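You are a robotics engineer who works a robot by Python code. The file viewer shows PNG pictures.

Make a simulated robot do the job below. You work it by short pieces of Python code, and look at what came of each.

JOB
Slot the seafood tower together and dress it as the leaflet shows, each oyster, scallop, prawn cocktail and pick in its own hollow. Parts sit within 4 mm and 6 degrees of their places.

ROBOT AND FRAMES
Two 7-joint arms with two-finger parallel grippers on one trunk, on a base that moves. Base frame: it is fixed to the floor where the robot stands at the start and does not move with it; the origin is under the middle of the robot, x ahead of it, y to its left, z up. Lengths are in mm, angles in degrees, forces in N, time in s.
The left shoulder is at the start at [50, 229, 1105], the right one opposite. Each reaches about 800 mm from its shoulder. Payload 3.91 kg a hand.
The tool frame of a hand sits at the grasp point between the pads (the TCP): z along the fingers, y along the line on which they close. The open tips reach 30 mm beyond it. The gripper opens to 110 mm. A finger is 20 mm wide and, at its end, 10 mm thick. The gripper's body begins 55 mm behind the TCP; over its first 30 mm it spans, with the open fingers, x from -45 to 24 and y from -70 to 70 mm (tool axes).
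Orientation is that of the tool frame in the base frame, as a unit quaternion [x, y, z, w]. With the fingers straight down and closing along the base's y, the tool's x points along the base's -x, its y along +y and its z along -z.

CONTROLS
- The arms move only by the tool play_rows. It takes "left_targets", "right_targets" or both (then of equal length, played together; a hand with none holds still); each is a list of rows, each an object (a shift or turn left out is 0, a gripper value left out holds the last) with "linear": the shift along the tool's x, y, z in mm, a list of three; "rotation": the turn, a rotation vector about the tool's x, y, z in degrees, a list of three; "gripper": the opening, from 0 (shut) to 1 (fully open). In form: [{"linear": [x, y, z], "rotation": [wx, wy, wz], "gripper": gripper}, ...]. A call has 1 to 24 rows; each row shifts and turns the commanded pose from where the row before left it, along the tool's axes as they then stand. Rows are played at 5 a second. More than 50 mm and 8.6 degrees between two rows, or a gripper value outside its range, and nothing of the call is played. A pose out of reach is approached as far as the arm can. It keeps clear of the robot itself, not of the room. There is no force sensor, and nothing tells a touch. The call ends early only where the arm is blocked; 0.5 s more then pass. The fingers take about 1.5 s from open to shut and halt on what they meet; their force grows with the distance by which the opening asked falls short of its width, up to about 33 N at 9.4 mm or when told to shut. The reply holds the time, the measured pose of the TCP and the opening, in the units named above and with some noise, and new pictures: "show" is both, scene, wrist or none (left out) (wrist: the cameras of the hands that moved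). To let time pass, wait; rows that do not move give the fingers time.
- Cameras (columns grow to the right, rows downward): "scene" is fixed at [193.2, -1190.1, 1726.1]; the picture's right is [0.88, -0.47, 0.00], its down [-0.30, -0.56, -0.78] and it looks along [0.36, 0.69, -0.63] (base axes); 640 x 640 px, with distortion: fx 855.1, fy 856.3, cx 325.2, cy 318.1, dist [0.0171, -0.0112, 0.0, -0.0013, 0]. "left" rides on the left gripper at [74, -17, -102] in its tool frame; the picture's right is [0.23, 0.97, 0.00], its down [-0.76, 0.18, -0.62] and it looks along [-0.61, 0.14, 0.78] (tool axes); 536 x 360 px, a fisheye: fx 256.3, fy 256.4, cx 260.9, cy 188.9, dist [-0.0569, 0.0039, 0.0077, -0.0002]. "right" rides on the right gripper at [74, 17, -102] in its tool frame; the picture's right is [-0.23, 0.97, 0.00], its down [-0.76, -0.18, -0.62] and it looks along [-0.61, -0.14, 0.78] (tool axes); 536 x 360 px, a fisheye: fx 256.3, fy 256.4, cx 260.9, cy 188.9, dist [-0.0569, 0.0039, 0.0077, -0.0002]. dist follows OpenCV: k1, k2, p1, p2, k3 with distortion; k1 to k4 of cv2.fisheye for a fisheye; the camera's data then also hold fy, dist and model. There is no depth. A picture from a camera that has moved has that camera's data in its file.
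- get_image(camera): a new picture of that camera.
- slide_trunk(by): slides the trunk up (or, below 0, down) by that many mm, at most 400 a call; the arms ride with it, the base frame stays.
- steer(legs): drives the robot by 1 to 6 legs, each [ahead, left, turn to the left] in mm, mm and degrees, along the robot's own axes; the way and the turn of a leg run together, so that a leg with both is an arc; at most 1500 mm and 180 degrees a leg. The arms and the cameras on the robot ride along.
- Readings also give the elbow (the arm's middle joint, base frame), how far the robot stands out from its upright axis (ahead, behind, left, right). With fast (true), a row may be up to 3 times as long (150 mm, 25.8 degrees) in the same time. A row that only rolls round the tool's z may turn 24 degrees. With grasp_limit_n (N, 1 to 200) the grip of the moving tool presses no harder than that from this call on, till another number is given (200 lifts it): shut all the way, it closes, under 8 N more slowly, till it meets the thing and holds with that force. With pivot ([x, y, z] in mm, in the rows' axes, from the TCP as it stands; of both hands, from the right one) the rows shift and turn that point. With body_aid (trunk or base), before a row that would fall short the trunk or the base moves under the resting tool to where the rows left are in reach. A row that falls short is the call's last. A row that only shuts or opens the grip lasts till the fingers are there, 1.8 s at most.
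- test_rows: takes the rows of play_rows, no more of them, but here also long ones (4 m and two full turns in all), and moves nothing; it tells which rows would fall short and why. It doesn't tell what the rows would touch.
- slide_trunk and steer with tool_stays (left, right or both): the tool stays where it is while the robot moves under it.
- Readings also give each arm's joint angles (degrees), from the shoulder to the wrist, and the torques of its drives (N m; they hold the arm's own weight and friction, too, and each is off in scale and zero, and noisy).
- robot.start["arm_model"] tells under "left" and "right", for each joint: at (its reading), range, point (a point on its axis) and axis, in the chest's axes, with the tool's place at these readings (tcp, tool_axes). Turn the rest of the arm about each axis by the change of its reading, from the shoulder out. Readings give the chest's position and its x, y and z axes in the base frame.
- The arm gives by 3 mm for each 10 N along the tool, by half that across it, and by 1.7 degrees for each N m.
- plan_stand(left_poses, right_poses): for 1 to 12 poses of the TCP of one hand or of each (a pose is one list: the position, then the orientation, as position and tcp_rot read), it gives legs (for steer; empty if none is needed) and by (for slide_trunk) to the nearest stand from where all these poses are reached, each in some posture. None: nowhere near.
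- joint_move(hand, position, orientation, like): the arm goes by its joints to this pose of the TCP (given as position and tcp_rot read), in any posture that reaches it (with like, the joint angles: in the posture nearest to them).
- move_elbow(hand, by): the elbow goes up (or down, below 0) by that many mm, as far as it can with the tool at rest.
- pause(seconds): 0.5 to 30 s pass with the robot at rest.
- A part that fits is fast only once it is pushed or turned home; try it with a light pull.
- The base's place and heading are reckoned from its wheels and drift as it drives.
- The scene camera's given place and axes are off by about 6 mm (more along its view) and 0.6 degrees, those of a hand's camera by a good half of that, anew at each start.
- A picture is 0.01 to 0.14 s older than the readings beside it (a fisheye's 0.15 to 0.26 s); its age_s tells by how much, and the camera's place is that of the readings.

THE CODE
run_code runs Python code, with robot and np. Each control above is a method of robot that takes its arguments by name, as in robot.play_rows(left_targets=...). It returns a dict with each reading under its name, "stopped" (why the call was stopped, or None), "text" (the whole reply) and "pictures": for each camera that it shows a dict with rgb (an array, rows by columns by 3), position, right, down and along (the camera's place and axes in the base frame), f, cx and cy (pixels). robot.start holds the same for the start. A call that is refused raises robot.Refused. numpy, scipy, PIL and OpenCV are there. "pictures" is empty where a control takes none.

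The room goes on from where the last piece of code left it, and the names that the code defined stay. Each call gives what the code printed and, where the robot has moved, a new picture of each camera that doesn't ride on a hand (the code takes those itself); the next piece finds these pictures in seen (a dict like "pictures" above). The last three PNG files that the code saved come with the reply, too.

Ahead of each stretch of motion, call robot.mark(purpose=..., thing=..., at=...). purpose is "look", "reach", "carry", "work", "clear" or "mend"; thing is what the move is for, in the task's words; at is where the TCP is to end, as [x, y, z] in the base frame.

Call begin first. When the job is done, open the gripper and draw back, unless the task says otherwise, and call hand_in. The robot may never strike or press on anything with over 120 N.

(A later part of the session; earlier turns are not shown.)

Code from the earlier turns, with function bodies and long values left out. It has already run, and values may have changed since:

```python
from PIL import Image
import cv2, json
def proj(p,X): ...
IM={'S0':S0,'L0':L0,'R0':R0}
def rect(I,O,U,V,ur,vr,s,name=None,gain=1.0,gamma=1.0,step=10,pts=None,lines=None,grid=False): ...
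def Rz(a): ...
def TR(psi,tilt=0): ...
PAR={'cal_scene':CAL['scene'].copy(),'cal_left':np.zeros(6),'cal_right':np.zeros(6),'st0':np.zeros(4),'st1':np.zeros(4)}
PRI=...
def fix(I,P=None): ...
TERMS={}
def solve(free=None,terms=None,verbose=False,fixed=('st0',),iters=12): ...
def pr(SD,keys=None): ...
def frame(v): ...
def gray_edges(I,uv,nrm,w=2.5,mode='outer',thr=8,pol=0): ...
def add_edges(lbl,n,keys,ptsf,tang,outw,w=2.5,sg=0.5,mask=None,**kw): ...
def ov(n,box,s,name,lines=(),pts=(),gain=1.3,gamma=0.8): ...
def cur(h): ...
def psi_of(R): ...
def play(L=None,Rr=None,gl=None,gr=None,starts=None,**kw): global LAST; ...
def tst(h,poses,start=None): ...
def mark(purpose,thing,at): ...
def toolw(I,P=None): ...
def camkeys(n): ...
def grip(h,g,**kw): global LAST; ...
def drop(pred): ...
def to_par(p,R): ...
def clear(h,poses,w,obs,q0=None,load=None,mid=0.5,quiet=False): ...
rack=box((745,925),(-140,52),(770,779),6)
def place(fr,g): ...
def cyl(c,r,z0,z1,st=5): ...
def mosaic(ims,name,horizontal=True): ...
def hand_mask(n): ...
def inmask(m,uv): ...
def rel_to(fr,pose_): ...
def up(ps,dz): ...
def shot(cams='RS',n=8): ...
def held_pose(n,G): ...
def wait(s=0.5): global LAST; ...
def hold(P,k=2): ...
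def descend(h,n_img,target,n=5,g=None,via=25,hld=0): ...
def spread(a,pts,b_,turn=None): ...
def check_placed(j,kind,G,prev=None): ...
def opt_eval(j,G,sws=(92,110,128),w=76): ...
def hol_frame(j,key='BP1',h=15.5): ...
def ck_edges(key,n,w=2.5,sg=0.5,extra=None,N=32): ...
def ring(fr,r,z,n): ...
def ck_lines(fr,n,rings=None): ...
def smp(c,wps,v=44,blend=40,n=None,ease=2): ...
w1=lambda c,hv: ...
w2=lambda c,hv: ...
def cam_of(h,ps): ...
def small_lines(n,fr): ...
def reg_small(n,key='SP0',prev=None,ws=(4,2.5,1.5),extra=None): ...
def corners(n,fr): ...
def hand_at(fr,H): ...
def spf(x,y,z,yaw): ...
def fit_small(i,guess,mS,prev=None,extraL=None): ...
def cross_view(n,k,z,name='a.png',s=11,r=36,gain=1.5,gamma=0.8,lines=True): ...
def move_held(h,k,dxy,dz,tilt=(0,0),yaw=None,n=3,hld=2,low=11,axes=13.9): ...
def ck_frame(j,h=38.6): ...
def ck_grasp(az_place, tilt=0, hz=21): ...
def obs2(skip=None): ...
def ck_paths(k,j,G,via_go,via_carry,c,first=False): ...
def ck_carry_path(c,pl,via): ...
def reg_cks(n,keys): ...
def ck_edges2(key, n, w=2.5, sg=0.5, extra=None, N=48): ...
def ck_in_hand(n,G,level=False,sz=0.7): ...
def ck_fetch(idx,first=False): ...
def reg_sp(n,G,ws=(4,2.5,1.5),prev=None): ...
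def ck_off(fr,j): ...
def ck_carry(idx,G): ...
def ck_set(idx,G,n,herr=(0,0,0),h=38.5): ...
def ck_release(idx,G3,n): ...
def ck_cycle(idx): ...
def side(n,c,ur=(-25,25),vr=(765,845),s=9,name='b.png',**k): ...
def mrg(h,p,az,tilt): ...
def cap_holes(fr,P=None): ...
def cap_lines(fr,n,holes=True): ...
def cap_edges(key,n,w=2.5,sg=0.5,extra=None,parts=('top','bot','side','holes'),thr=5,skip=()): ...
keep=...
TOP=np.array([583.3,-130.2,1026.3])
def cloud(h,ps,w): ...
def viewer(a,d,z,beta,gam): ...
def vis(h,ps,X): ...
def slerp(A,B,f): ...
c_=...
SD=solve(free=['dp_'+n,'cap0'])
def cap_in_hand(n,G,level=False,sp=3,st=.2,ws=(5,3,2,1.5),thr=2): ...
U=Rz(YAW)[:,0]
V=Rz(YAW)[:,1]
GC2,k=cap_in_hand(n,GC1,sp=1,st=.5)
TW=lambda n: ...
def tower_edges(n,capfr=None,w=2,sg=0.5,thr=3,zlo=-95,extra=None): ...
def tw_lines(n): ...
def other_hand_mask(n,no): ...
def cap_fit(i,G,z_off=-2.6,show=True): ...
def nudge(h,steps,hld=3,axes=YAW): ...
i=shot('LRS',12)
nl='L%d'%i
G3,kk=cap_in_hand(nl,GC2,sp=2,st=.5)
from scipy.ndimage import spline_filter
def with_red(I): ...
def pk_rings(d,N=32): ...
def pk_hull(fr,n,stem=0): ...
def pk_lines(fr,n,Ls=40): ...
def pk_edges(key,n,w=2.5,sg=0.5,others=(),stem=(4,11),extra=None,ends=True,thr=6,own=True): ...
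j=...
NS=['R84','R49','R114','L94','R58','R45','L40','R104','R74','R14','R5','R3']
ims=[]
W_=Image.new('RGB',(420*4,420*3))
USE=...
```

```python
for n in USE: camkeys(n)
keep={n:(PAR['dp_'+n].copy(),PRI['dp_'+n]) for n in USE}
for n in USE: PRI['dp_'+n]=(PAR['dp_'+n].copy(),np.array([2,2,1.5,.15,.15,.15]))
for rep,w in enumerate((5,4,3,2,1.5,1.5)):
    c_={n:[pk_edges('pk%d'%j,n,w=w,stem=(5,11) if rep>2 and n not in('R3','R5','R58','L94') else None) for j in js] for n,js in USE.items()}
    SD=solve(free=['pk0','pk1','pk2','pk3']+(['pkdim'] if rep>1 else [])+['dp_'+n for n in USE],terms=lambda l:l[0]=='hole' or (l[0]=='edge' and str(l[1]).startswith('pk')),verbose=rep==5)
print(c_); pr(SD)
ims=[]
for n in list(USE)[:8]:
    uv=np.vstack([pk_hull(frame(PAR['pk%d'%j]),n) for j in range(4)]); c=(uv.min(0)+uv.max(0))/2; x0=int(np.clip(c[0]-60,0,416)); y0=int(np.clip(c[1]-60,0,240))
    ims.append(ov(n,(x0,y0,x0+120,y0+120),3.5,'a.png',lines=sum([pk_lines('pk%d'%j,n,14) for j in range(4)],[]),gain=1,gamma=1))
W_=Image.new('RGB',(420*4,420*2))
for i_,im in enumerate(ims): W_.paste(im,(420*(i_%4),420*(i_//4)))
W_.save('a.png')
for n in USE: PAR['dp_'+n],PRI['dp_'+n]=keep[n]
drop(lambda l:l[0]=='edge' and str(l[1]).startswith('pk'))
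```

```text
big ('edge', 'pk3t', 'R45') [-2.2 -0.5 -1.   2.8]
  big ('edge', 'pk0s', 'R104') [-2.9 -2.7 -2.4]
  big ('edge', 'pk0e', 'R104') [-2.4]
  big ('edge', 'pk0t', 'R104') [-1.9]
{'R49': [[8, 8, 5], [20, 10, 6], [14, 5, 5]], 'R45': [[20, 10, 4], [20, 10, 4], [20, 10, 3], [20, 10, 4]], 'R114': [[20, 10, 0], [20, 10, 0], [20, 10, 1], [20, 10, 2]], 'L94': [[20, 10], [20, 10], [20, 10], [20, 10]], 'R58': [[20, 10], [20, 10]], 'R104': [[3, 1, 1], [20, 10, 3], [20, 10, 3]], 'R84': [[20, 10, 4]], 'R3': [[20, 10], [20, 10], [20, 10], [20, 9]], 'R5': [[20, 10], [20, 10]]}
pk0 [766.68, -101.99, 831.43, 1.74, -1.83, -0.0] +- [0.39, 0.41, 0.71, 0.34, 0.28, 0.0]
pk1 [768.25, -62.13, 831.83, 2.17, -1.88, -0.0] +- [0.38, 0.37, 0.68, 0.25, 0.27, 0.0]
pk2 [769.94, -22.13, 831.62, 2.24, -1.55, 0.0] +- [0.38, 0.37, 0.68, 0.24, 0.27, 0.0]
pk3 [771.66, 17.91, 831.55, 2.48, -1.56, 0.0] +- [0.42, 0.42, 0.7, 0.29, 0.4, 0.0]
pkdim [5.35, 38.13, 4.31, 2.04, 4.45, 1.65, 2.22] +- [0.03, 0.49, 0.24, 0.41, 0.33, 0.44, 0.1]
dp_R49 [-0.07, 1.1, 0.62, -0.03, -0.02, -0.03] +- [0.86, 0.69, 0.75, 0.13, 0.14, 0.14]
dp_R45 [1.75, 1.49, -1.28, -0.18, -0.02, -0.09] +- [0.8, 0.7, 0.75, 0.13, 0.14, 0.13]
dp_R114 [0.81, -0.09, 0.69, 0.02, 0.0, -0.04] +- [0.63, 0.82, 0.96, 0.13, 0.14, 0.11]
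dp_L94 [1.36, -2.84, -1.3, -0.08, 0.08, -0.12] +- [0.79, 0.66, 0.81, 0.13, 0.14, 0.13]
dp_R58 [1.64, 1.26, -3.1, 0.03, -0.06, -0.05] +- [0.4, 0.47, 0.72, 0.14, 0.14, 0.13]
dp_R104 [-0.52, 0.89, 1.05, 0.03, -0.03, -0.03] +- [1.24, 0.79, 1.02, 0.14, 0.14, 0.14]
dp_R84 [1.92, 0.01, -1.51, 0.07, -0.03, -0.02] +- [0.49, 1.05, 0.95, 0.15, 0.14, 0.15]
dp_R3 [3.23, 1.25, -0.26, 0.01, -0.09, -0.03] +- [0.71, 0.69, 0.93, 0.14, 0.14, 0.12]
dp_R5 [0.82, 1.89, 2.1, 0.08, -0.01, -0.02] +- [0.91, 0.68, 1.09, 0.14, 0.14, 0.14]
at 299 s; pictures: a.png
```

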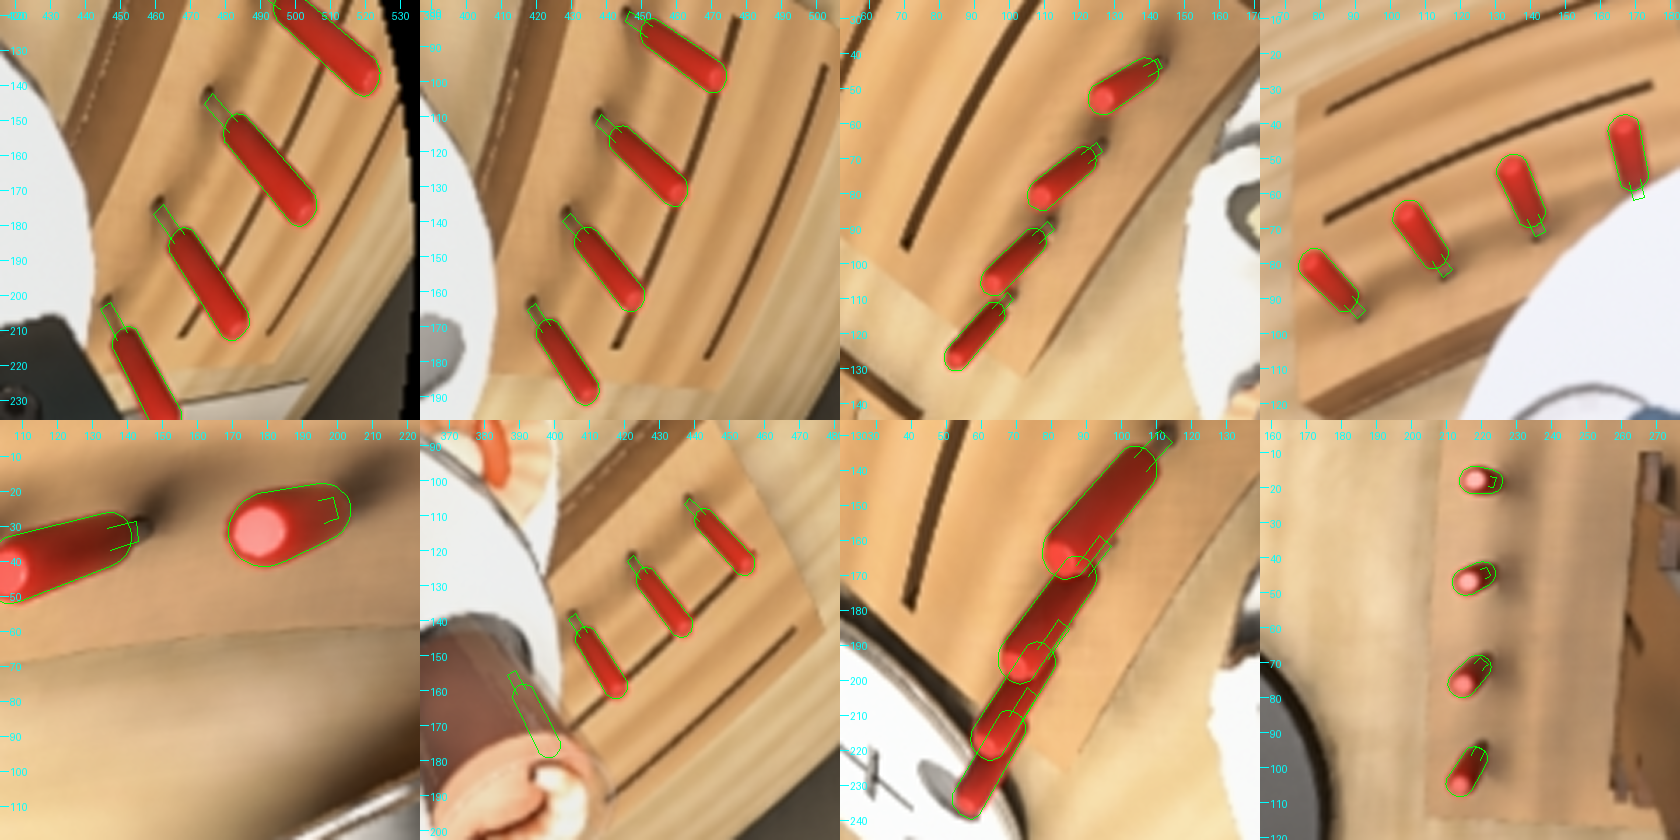

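```python
PAR['pkdim'][6]=2.1
PKT={0:-14,1:-10,2:-7,3:-4}; PKH={0:1,1:0,2:2,3:3}   # tilt per pick; hole index (0: az59, 1: az149, 2: az239, 3: az329)
PKL=[0,1,2,3]; PKP={}
def pk_G(j,az=-31):
    R=TR(az-180,PKT[j]); return (np.array([0,0,-9.])-21*R[:,2]+3*R[:,0],R)
def pk_cloud(fr): return fr[0]+np.vstack([cyl((0,0),5.5,-38,0),cyl((0,0),2,-54,-38)])@fr[1].T
def obs3(skip=None):
    O={k:v for k,v in obs2().items() if k!='picks'}; O['cap']=cyl(PAR['CAP'][:2],29,1012,1058.6); O['rh']=cloud('right',VWr,53); O['rack']=rack
    for j in PKL:
        if j!=skip: O['pk%d'%j]=pk_cloud(frame(PAR['pk%d'%j]))
    for j,fr in PKP.items(): O['in%d'%j]=pk_cloud(fr)
    return O
VWr=toolw(IM['R123'])
def pk_rack_frame(j,az): return (np.r_[PAR['X_pk%d'%j][:2],831.6],Rz(az+31))
PKAZ={0:-25,1:-25,2:-25,3:-25}
def pk_go_path(j,c,lift):
    gp=place(pk_rack_frame(j,PKAZ[j]),pk_G(j)); hv=up(gp,32); l=up(c,lift); y=gp[0][1]
    return gp,smp(c,[l]+spread(l,[(670,-115+0.45*(y+100),max(l[0][2]-10,1105)),(745,y-2,1010)],up(hv,30))+[hv],v=42,blend=45,ease=2)
c=cur('left'); gp,P=pk_go_path(0,c,55); print(len(P),gp[0])
qs,_=clear('left',P+[gp],71,obs3(0),mid=0); print(np.array(qs)[::2].round(0)); print(tst('left',P+[gp],c))
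print([ (p[0]-c[0]).round().tolist() for p in P[:6]])
```

```text
12 [766.3 -99.3 843.7]
left clearances {('fing', 'tower'): (25, 0), ('fing', 'cap'): (2, 0), ('fing', 'rh'): (42, 1), ('body', 'rh'): (56, 0), ('fing', 'small'): (44, 11), ('body', 'c3'): (35, 12), ('fing', 'pk1'): (2, 12), ('body', 'small'): (16, 12), ('fing', 'big'): (13, 12), ('fing', 'p0'): (27, 12), ('fing', 'p7'): (41, 12), ('fing', 'pk2'): (23, 12), ('body', 'c0'): (54, 12), ('fore', 'cap'): (54, 12), ('fing', 'rack'): (33, 12), ('body', 'p0'): (56, 12), ('body', 'pk2'): (60, 12), ('fore', 'c0'): (40, 12)} lowest z 812 min joint margin 7 end q [  85.   -5. -100.   48.  -92.   67.   20.]
[[ 107.    2.  -85.   74.  -61.  102.   81.]
 [ 111.   -2.  -84.   63.  -62.  107.   72.]
 [ 109.   -9.  -88.   46.  -72.  105.   49.]
 [ 103.   -9.  -91.   43.  -80.   95.   34.]
 [  96.   -6.  -95.   48.  -86.   81.   25.]
 [  89.   -4.  -98.   51.  -90.   71.   21.]
 [  85.   -5. -100.   48.  -92.   67.   20.]]
every row is in reach
[[0.0, 0.0, 13.0], [1.0, 0.0, 39.0], [25.0, 3.0, 52.0], [64.0, 7.0, 47.0], [96.0, 11.0, 30.0], [121.0, 16.0, -1.0]]
at 299 s; pictures: scene
```

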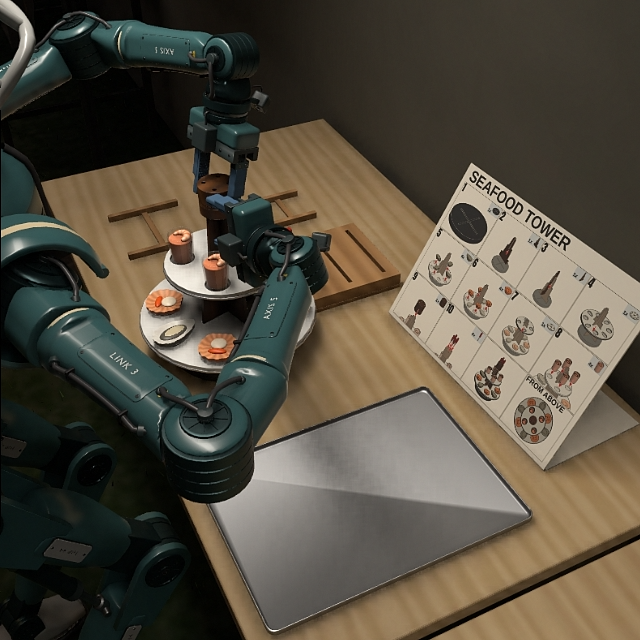

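```python
PKT[0]=-12
c=cur('left'); gp,P=pk_go_path(0,c,58)
P=smp(c,[up(c,58)]+spread(up(c,58),[(670,-115,1110),(748,-102,1010)],up(gp,62))+[up(gp,32)],n=14,blend=35,ease=2)
qs,b_=clear('left',P[4:]+[gp],30,obs3(0),mid=0); print(tst('left',P+[gp],c))
assert min(v[0] for v in b_.values())>=12
mark('reach','pick',gp[0]); r=play(L=hold(P),gl=[None]*4+[0.27]*len(P),starts={'left':c})
def pk_reg(n,js):
    PRI['dp_'+n]=(np.array([1.3,-3,-2,0,0,0]),np.array([2.5,2.5,1.5,.15,.15,.15])); PAR['dp_'+n]=PRI['dp_'+n][0].copy()
    for rep,w in enumerate((7,5,3,2,1.5)):
        c_=[pk_edges('pk%d'%j,n,w=w,stem=None) for j in js]; SD=solve(free=['dp_'+n],terms=lambda l:l[0]=='edge' and l[2]==n,verbose=rep==4)
    drop(lambda l:l[0]=='edge' and l[2]==n); print(c_,end=' '); pr(SD)
i=shot('LRS'); n='L%d'%i; pk_reg(n,PKL)
ov(n,(100,0,480,230),3.5,'a.png',lines=sum([pk_lines('pk%d'%j,n,14) for j in PKL],[]),gain=1.2,gamma=0.9)
rect(IM['R%d'%i],[TOP[0],TOP[1],0],U,[0,0,1],(-45,45),(985,1070),10,'b.png',gain=1.8,gamma=0.75,step=5)
```

```text
left clearances {('fing', 'cap'): (43, 0), ('body', 'c3'): (38, 10), ('fing', 'p0'): (27, 10), ('fing', 'pk1'): (4, 10), ('body', 'small'): (20, 10), ('fing', 'big'): (21, 10), ('fing', 'small'): (55, 9), ('fing', 'pk2'): (39, 10), ('fore', 'cap'): (53, 10), ('body', 'c0'): (59, 10), ('fing', 'p7'): (60, 10), ('fing', 'rack'): (33, 10), ('body', 'p0'): (58, 10), ('fore', 'c0'): (41, 10)} lowest z 812 min joint margin 7 end q [  85.   -7. -100.   44.  -91.   69.   18.]
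every row is in reach
Traceback (most recent call last):
  File "code203", line 5, in <module>
    assert min(v[0] for v in b_.values())>=12
           ^^^^^^^^^^^^^^^^^^^^^^^^^^^^^^^^^^
AssertionError
at 299 s; pictures: scene
```

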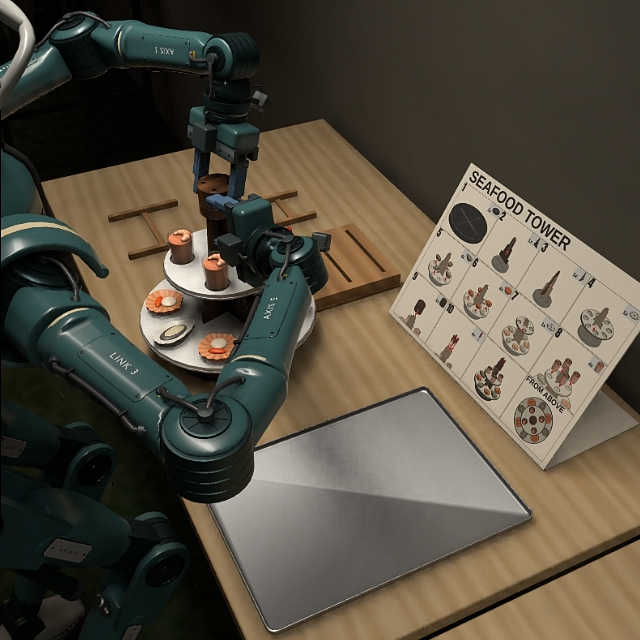

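```python
PKAZ={0:-36,1:-36,2:-36,3:-31}; WO=25
def pk_rack_frame(j,az):
    p=0.5*(PAR['X_pk%d'%j][:2]+PAR['pk%d'%j][:2]); return (np.r_[p,831.6],Rz(az+31))
def pk_reg(n,js):
    PRI['dp_'+n]=(np.array([1.3,-3,-2,0,0,0]),np.array([2.5,2.5,1.5,.15,.15,.15])); PAR['dp_'+n]=PRI['dp_'+n][0].copy()
    for rep,w in enumerate((7,5,3,2,1.5)):
        c_=[pk_edges('pk%d'%j,n,w=w,stem=None) for j in js]; SD=solve(free=['dp_'+n],terms=lambda l:l[0]=='edge' and l[2]==n,verbose=rep==4)
    drop(lambda l:l[0]=='edge' and l[2]==n); print(c_,end=' '); pr(SD)
c=cur('left'); gp=place(pk_rack_frame(0,PKAZ[0]),pk_G(0))
P=smp(c,[up(c,58)]+spread(up(c,58),[(670,-115,1110),(748,-102,1010)],up(gp,62))+[up(gp,32)],n=14,blend=35,ease=2)
qs,b_=clear('left',P[4:]+[gp],WO,obs3(0),mid=0); print(tst('left',P+[gp],c))
assert min(v[0] for k_,v in b_.items() if k_!=('fing','pk1'))>=12 and b_[('fing','pk1')][0]>=6
mark('reach','pick',gp[0]); r=play(L=hold(P),gl=[None]*4+[WO/110]*len(P),starts={'left':c})
i=shot('LRS'); n='L%d'%i; pk_reg(n,PKL)
ov(n,(100,0,480,230),3.5,'a.png',lines=sum([pk_lines('pk%d'%j,n,14) for j in PKL],[]),gain=1.2,gamma=0.9)
rect(IM['R%d'%i],[TOP[0],TOP[1],0],U,[0,0,1],(-45,45),(985,1070),10,'b.png',gain=1.8,gamma=0.75,step=5)
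```

```text
left clearances {('fing', 'cap'): (42, 0), ('fing', 'small'): (54, 9), ('body', 'c3'): (41, 10), ('fing', 'p0'): (21, 10), ('fing', 'pk1'): (9, 10), ('body', 'small'): (12, 10), ('fing', 'big'): (19, 10), ('fing', 'pk2'): (44, 10), ('fing', 'rack'): (33, 10), ('body', 'p0'): (58, 10), ('body', 'c0'): (59, 10), ('fore', 'c0'): (43, 10), ('fore', 'cap'): (58, 10)} lowest z 812 min joint margin 6 end q [ 84.  -7. -98.  44. -90.  69.   5.]
every row is in reach
left t=302.5 at [765.4 -99.6 874.3] ypr [143.92, 12.07, 0.16] read-cam [-0.6 -1.5 -0.3] w=26.9 err [-1.   0.7 -1.4] [-0.17, 0.03, -0.11]
    q [88.7, -5.7, -99.4, 46.5, -85.7, 70.4, 6.0] tau [18.12, 0.14, 5.32, -0.75, -0.18, -0.06, 0.02] elbow [497.2, 109.9, 1096.9] chest z 1107.8
[[20, 10], [0, 0], [20, 10], [8, 5]] dp_L124 [2.68, -2.51, -1.43, -0.05, -0.1, -0.07] +- [0.22, 0.15, 0.37, 0.13, 0.14, 0.09]
at 303 s; pictures: scene, a.png, b.png
```

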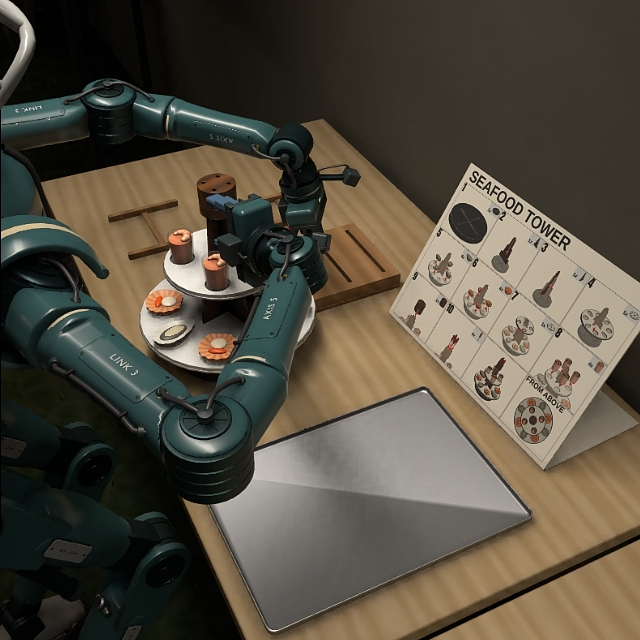

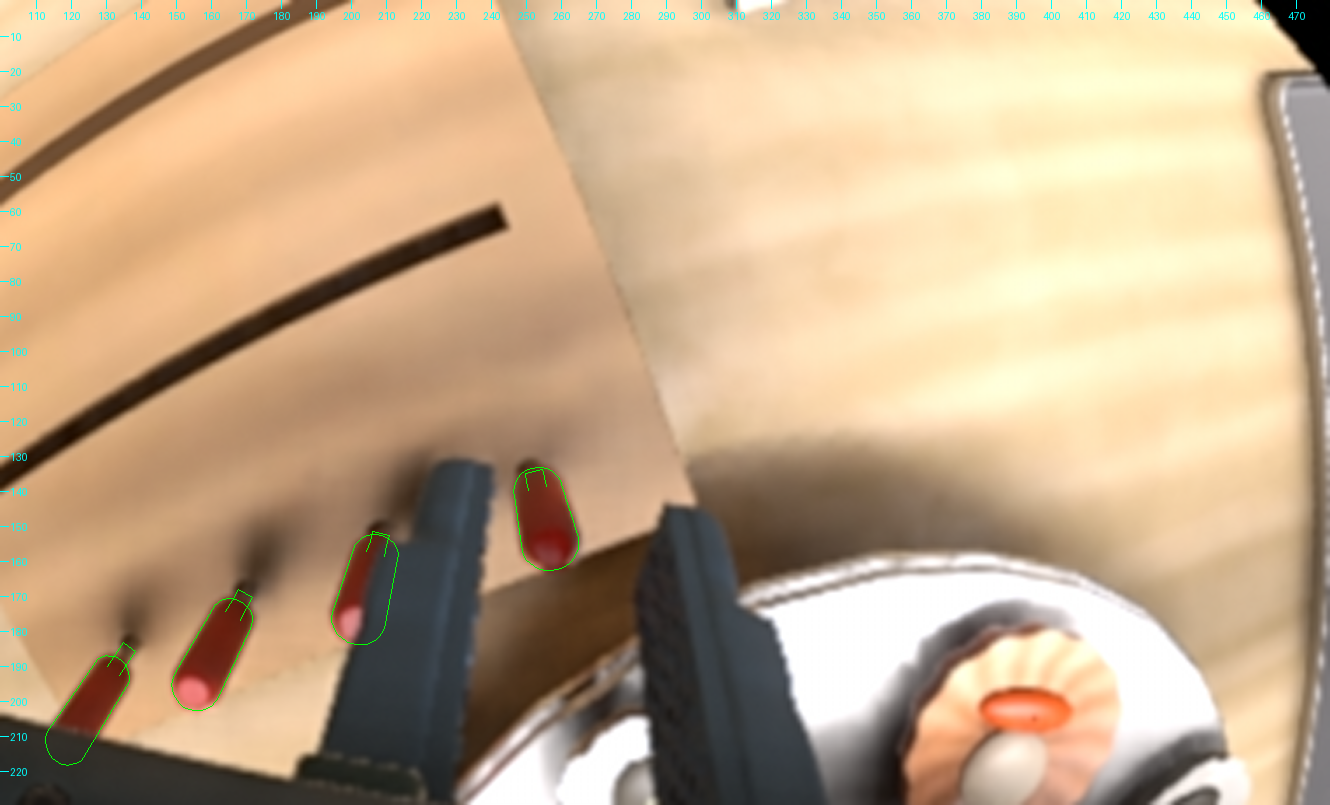

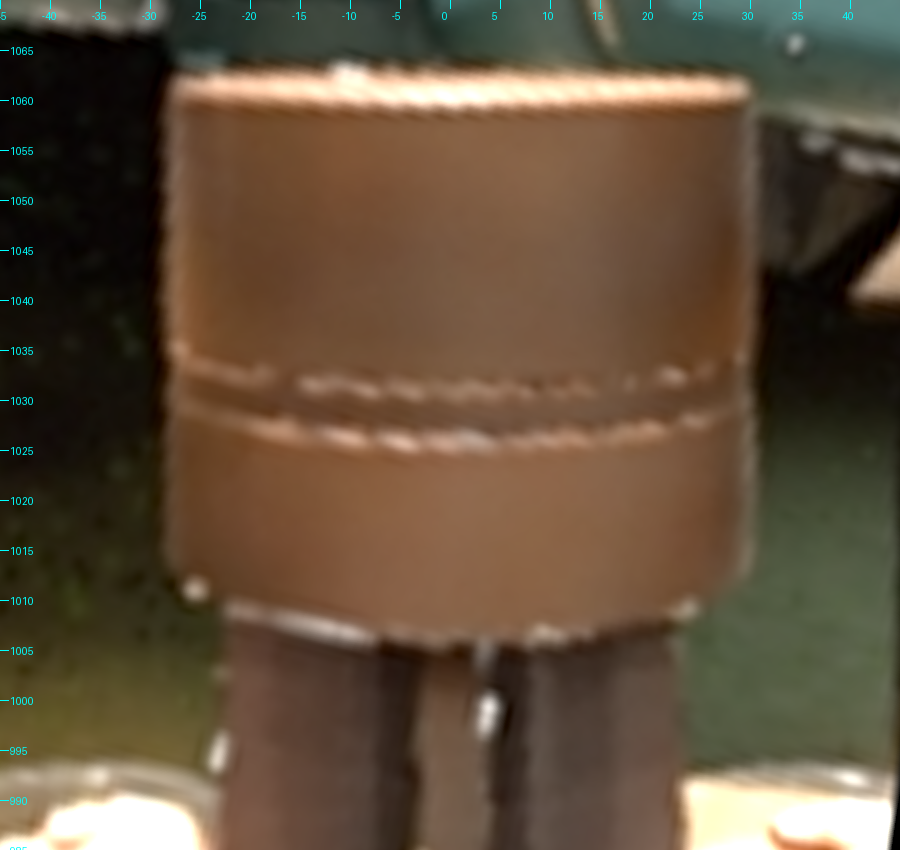

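```python
def hand_wire(h,ps,n):
    F=fix(IM[n]); out=[]
    for xr,yr,zr in (((-24,24),(-70,70),(-85,-55)),((-47,-24),(-22,22),(-115,-55)),((-28,28),(-66,66),(-125,-85))):
        C=np.array([[x,y,z] for x in xr for y in yr for z in zr])
        for a in range(8):
            for b in range(a+1,8):
                if bin(a^b).count('1')==1: out.append(proj(F,ps[0]+C[[a,b]]@ps[1].T))
    return out
a=ov('S124',(190,170,340,300),6,'a.png',lines=hand_wire('right',toolw(IM['R124']),'S124')+hand_wire('left',toolw(IM['L124']),'S124'),gain=2,gamma=0.7)
b=ov('S124',(190,170,340,300),6,'a.png',gain=2,gamma=0.7); mosaic([a,b],'a.png')
a=ov('S117',(80,160,180,260),8,'b.png',lines=hand_wire('left',toolw(IM['L117']),'S117'),gain=2,gamma=0.7)
b=ov('S123',(175,90,275,190),8,'b.png',lines=hand_wire('left',toolw(IM['L123']),'S123'),gain=2,gamma=0.7); mosaic([a,b],'b.png')
```

```text
at 303 s; pictures: a.png, b.png
```

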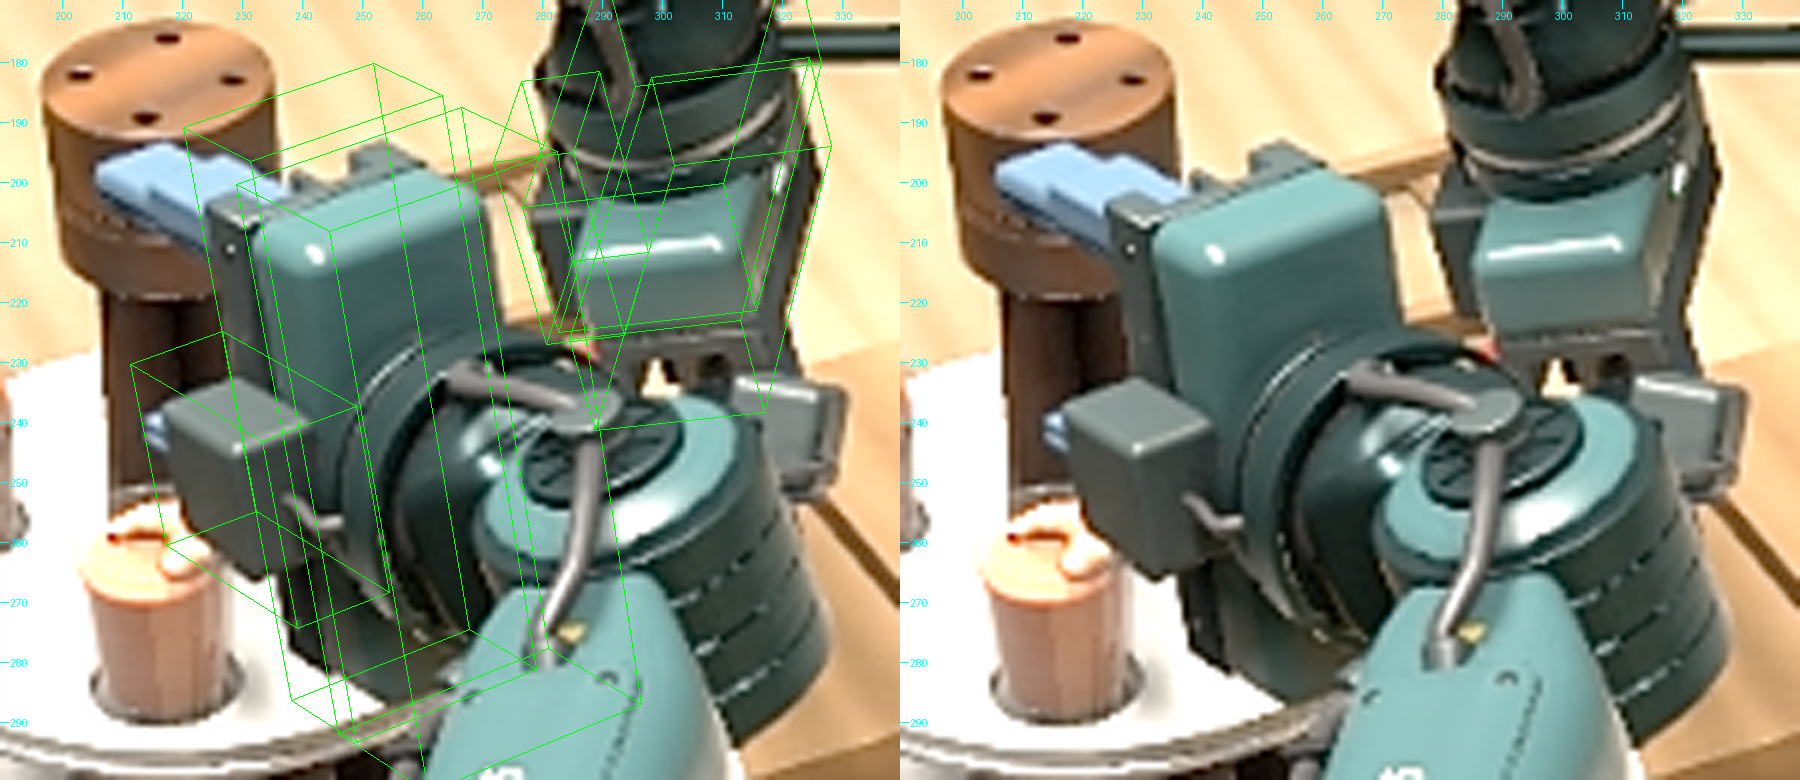

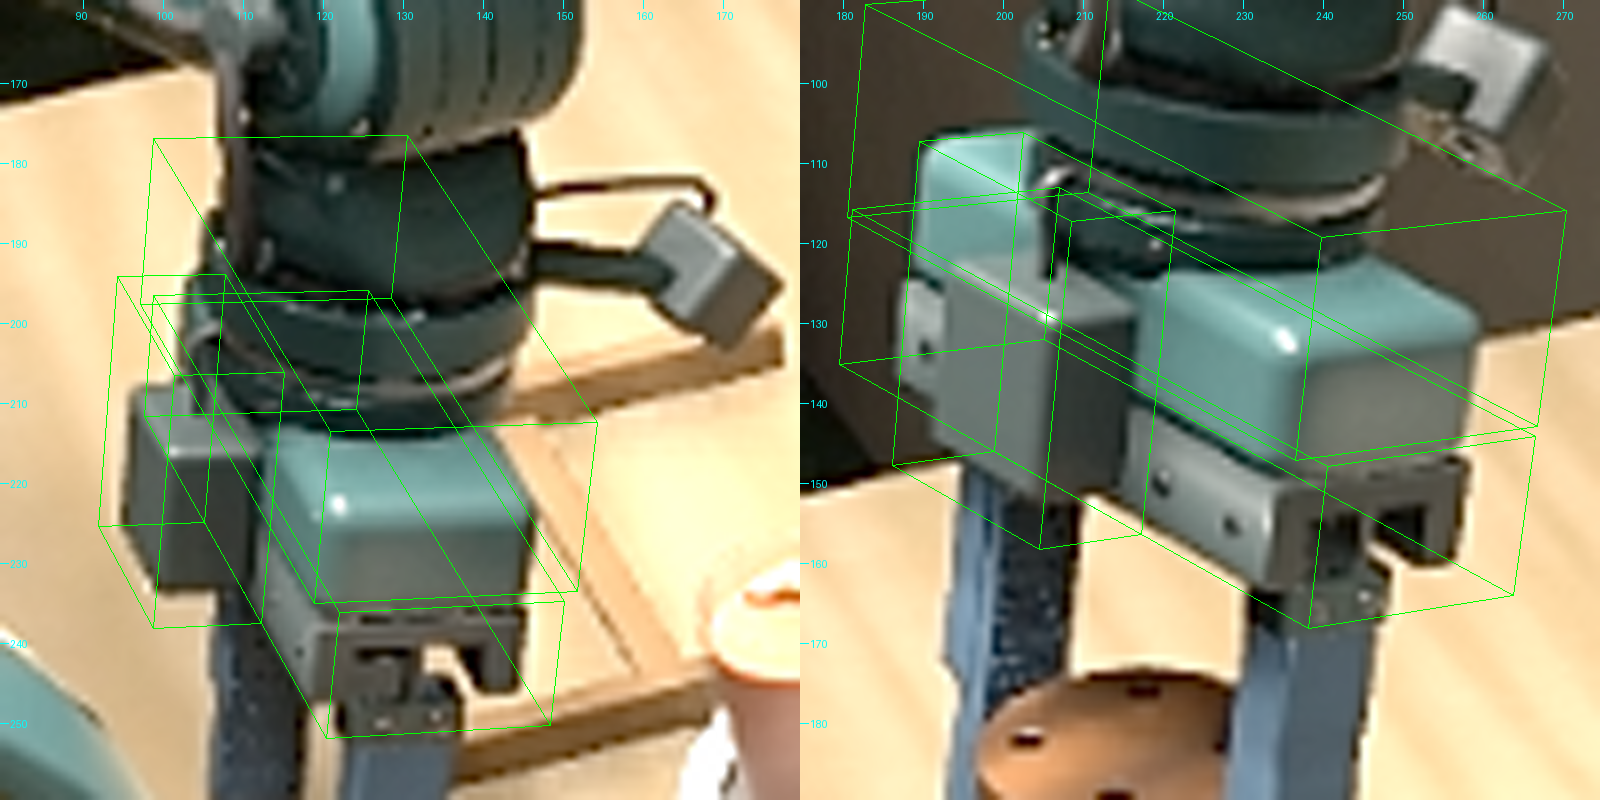

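```python
def pk_in_hand(n,fr0,sp=(3,3,1.0),st=(2,2),others=(),ws=(5,3,2,1.5),stem=None):
    # fr0: first guess of the pick's frame in the world; returns grip G (hand in the pick's frame)
    k='PH'+n; PAR[k]=to_par(*fr0); PRI[k]=(PAR[k].copy(),np.array([*sp,*st,.001])); p,R=toolw(IM[n])
    def pads(P):
        a,A=frame(P[k]); return np.array([(a-9*A[:,2]-p)@R[:,1]/0.5,np.degrees(A[:,2]@R[:,1])/0.4])
    TERMS[('pads',k,n)]=([k],pads); solve(free=[k],terms=lambda l:l[2]==n)
    for rep,w in enumerate(ws): c_=pk_edges(k,n,w=w,stem=stem,own=False); SD=solve(free=[k],terms=lambda l:l[2]==n,verbose=rep==len(ws)-1)
    drop(lambda l:k in TERMS[l][0]); a,A=frame(PAR[k]); print(n,c_,'pick',PAR[k].round(2).tolist(),'sd',SD[k].round(2).tolist(),'top in tool',(R.T@(a-p)).round(1).tolist(),'axis in tool',(R.T@A[:,2]).round(3).tolist())
    return rel_to((a,A),(p,R)),k
def pk_take(j,n):
    gp=place(pk_rack_frame(j,PKAZ[j]),pk_G(j)); r=descend('left',n,gp,n=4,via=19)
    if r['stopped']: return None
    grip('left',0,grasp_limit_n=9); wait(0.5); i=shot('L'); n2='L%d'%i; PAR['dp_'+n2]=PAR['dp_'+n].copy(); PKL.remove(j)
    if PKL:
        PRI['dp_'+n2]=(PAR['dp_'+n].copy(),np.array([1.5,1.5,1.2,.15,.15,.15]))
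        for w in (4,2.5,1.5): c_=[pk_edges('pk%d'%x,n2,w=w,stem=None) for x in PKL]; SD=solve(free=['dp_'+n2],terms=lambda l:l[0]=='edge' and l[2]==n2)
        drop(lambda l:l[0]=='edge' and l[2]==n2); print(c_,end=' '); pr(SD)
    a,A=frame(PAR['pk%d'%j]); G,k=pk_in_hand(n2,(a,A@Rz(PKAZ[j]+31)),sp=(3,3,.7),st=(1.5,1.5))
    ov(n2,(150,90,330,230),6,'a.png',lines=sum([pk_lines('pk%d'%x,n2,14) for x in PKL],[])+pk_lines(k,n2,14),gain=1.4,gamma=0.8)
    return G
GP=pk_take(0,'L124')
```

```text
left t=303.8 at [764.1 -99.7 847.4] ypr [143.88, 11.94, -0.26] read-cam [ 0.1 -0.2 -1.1] w=24.5 err [-0.5 -2.7  1. ] [0.13, -0.02, -0.18]
    q [86.0, -6.5, -100.7, 45.0, -87.0, 68.1, 5.6] tau [17.28, 0.08, 4.98, -0.95, -0.27, -0.22, 0.01] elbow [496.2, 105.2, 1082.9] chest z 1107.8
left t=305.1 at [765.8 -98.7 846.6] ypr [143.94, 12.04, -0.25] read-cam [-1.3 -0.6 -1.2] w=11.7
    q [86.0, -6.4, -100.7, 45.1, -87.1, 68.1, 5.7] tau [17.37, -1.48, 5.11, -0.38, 0.16, -0.15, 0.02] elbow [496.2, 105.2, 1082.9] chest z 1107.8
[[10, 9], [12, 5], [0, 0]] dp_L125 [2.52, -2.14, -1.21, -0.05, -0.14, -0.08] +- [0.3, 0.34, 0.7, 0.13, 0.14, 0.13]
L125 [10, 7] pick [767.13, -101.53, 831.44, 0.8, -0.26, -5.03] sd [0.37, 0.18, 0.67, 0.37, 0.5, 0.0] top in tool [-2.8, 0.0, 12.3] axis in tool [0.212, 0.011, -0.977]
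at 306 s; pictures: scene, a.png
```

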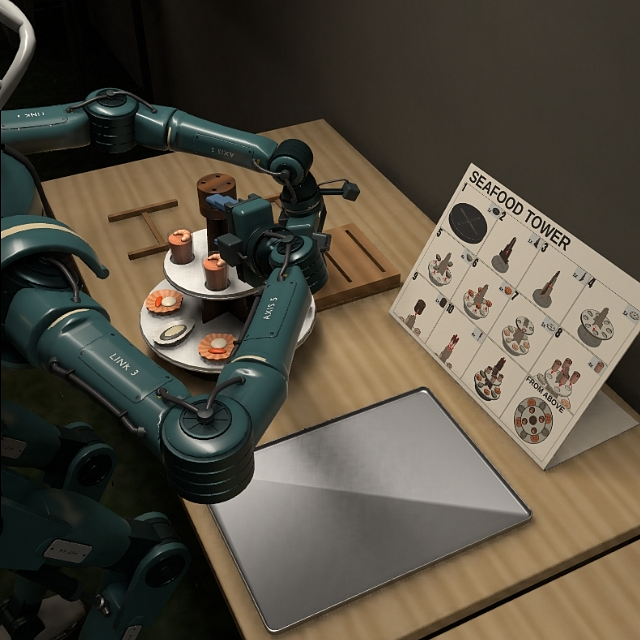

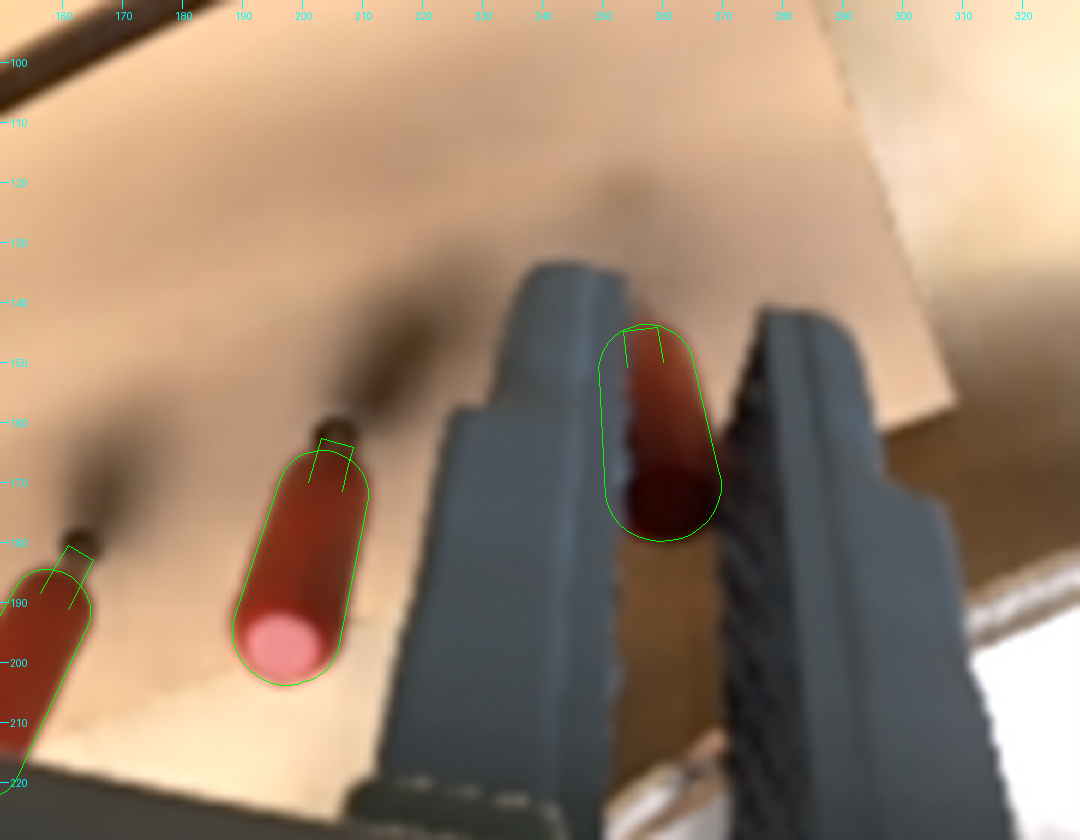

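```python
PKLEN=82.; BIAS=np.array([1.5,-3.5,-3.0])
def hole_frame(j,top_above):  # pick frame (handle top) over hole j
    return (cap_holes(frame(PAR['CAP']))[j]+[0,0,top_above],np.eye(3))
def pk_carry_path(c,hv,via):
    l=up(c,70); return smp(c,[l]+spread(l,via,up(hv,5))+[hv],v=38,blend=40,ease=3)
def pk_load(G): return (np.vstack([cyl((0,0),5.5,-38,0),cyl((0,0),2,-PKLEN,-38)])-G[0])@G[1]
def pk_carry(j,G,via,gap=7,go=True):
    c=cur('left'); hv=place(hole_frame(PKH[j],PKLEN+gap),G); hv=(hv[0]-BIAS,hv[1]); P=pk_carry_path(c,hv,via)
    O=obs3(); O.pop('rack'); Pb=[(p+BIAS,R) for p,R in P]; qs,b_=clear('left',Pb,12,O,mid=0,load=pk_load(G)); t=tst('left',P,c); print(len(P),t,psi_of(hv[1]))
    print([(p[0]-hv[0]).round().tolist() for p in P[-6:]])
    if not go: return
    assert t=='every row is in reach' and min(v[0] for k_,v in b_.items() if not k_[1].startswith('pk'))>=5
    mark('carry','pick',hv[0]-[0,0,gap+27]); r=play(L=hold(P,3),starts={'left':c}); return shot('LRS',12)
pk_carry(0,GP,[(735,-98,1080),(660,-100,1168)],go=False)
```

```text
left clearances {('fing', 'big'): (26, 0), ('fing', 'small'): (58, 1), ('fing', 'p0'): (27, 0), ('fing', 'pk1'): (16, 0), ('fing', 'pk2'): (52, 0), ('body', 'small'): (15, 0), ('body', 'c3'): (40, 0), ('load', 'big'): (33, 0), ('load', 'p0'): (38, 0), ('load', 'pk1'): (29, 1), ('fore', 'c0'): (50, 0), ('fore', 'cap'): (57, 0), ('load', 'cap'): (8, 14), ('load', 'tower'): (40, 14)} lowest z 821 min joint margin 16 end q [121.   9. -82.  88. -67.  93.  43.]
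15 every row is in reach [149.   12.2   0.6]
[[114.0, 17.0, -19.0], [87.0, 15.0, 3.0], [51.0, 9.0, 5.0], [23.0, 4.0, 5.0], [7.0, 1.0, 2.0], [0.0, -0.0, 0.0]]
at 306 s; pictures: scene
```

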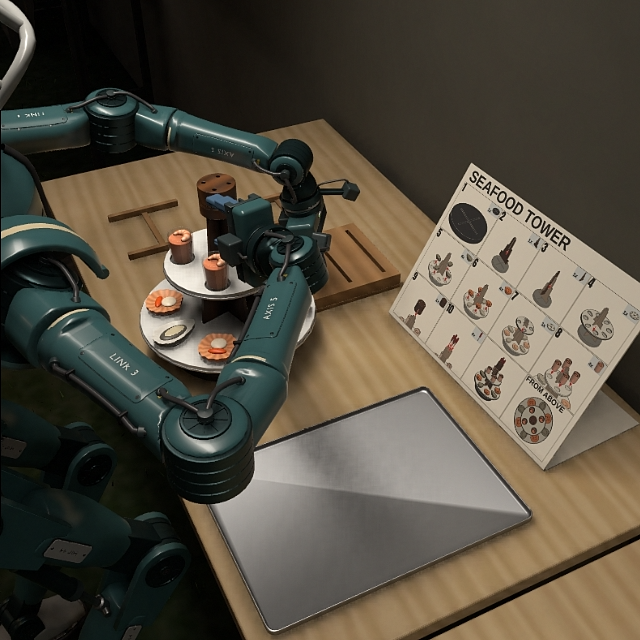

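```python
i=pk_carry(0,GP,[(735,-98,1080),(660,-100,1172)])
nl,nr='L%d'%i,'R%d'%i; PAR['dp_'+nl][:3]=BIAS; PAR['dp_'+nr]=PAR['dp_R123'].copy(); hp=held_pose(nl,GP)
ov(nl,(190,80,340,220),7,'a.png',lines=cap_lines('CAP',nl)+pk_lines(hp,nl,44),gain=1.4,gamma=0.8)
rect(IM[nr],[TOP[0],TOP[1],0]+13.6*V,U,[0,0,1],(-45,45),(1040,1160),9,'b.png',gain=1.8,gamma=0.75,step=5)
```

```text
left clearances {('fing', 'big'): (25, 0), ('fing', 'small'): (58, 1), ('fing', 'p0'): (27, 0), ('fing', 'pk1'): (16, 0), ('fing', 'pk2'): (52, 0), ('body', 'small'): (15, 0), ('body', 'c3'): (40, 0), ('load', 'big'): (34, 1), ('load', 'p0'): (38, 0), ('load', 'pk1'): (29, 1), ('fore', 'c0'): (50, 0), ('fore', 'cap'): (57, 0), ('load', 'cap'): (8, 15), ('load', 'tower'): (40, 15)} lowest z 821 min joint margin 16 end q [121.   9. -82.  88. -67.  93.  43.]
16 every row is in reach [149.   12.2   0.6]
[[108.0, 17.0, -8.0], [81.0, 14.0, 8.0], [47.0, 8.0, 7.0], [21.0, 4.0, 6.0], [7.0, 1.0, 2.0], [0.0, -0.0, 0.0]]
left t=309.4 at [ 567.  -116.9 1164.6] ypr [149.09, 11.87, 0.33] read-cam [-1.4 -2.3 -1.4] w=11.3 err [ 1.1 -0.5  1.3] [0.44, 0.17, 0.15]
    q [122.1, 9.4, -82.4, 88.3, -66.0, 93.3, 42.4] tau [12.14, 2.24, 6.39, -3.28, -0.26, -0.02, -0.09] elbow [441.2, 182.6, 1274.1] chest z 1107.7
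at 309 s; pictures: scene, a.png, b.png
```

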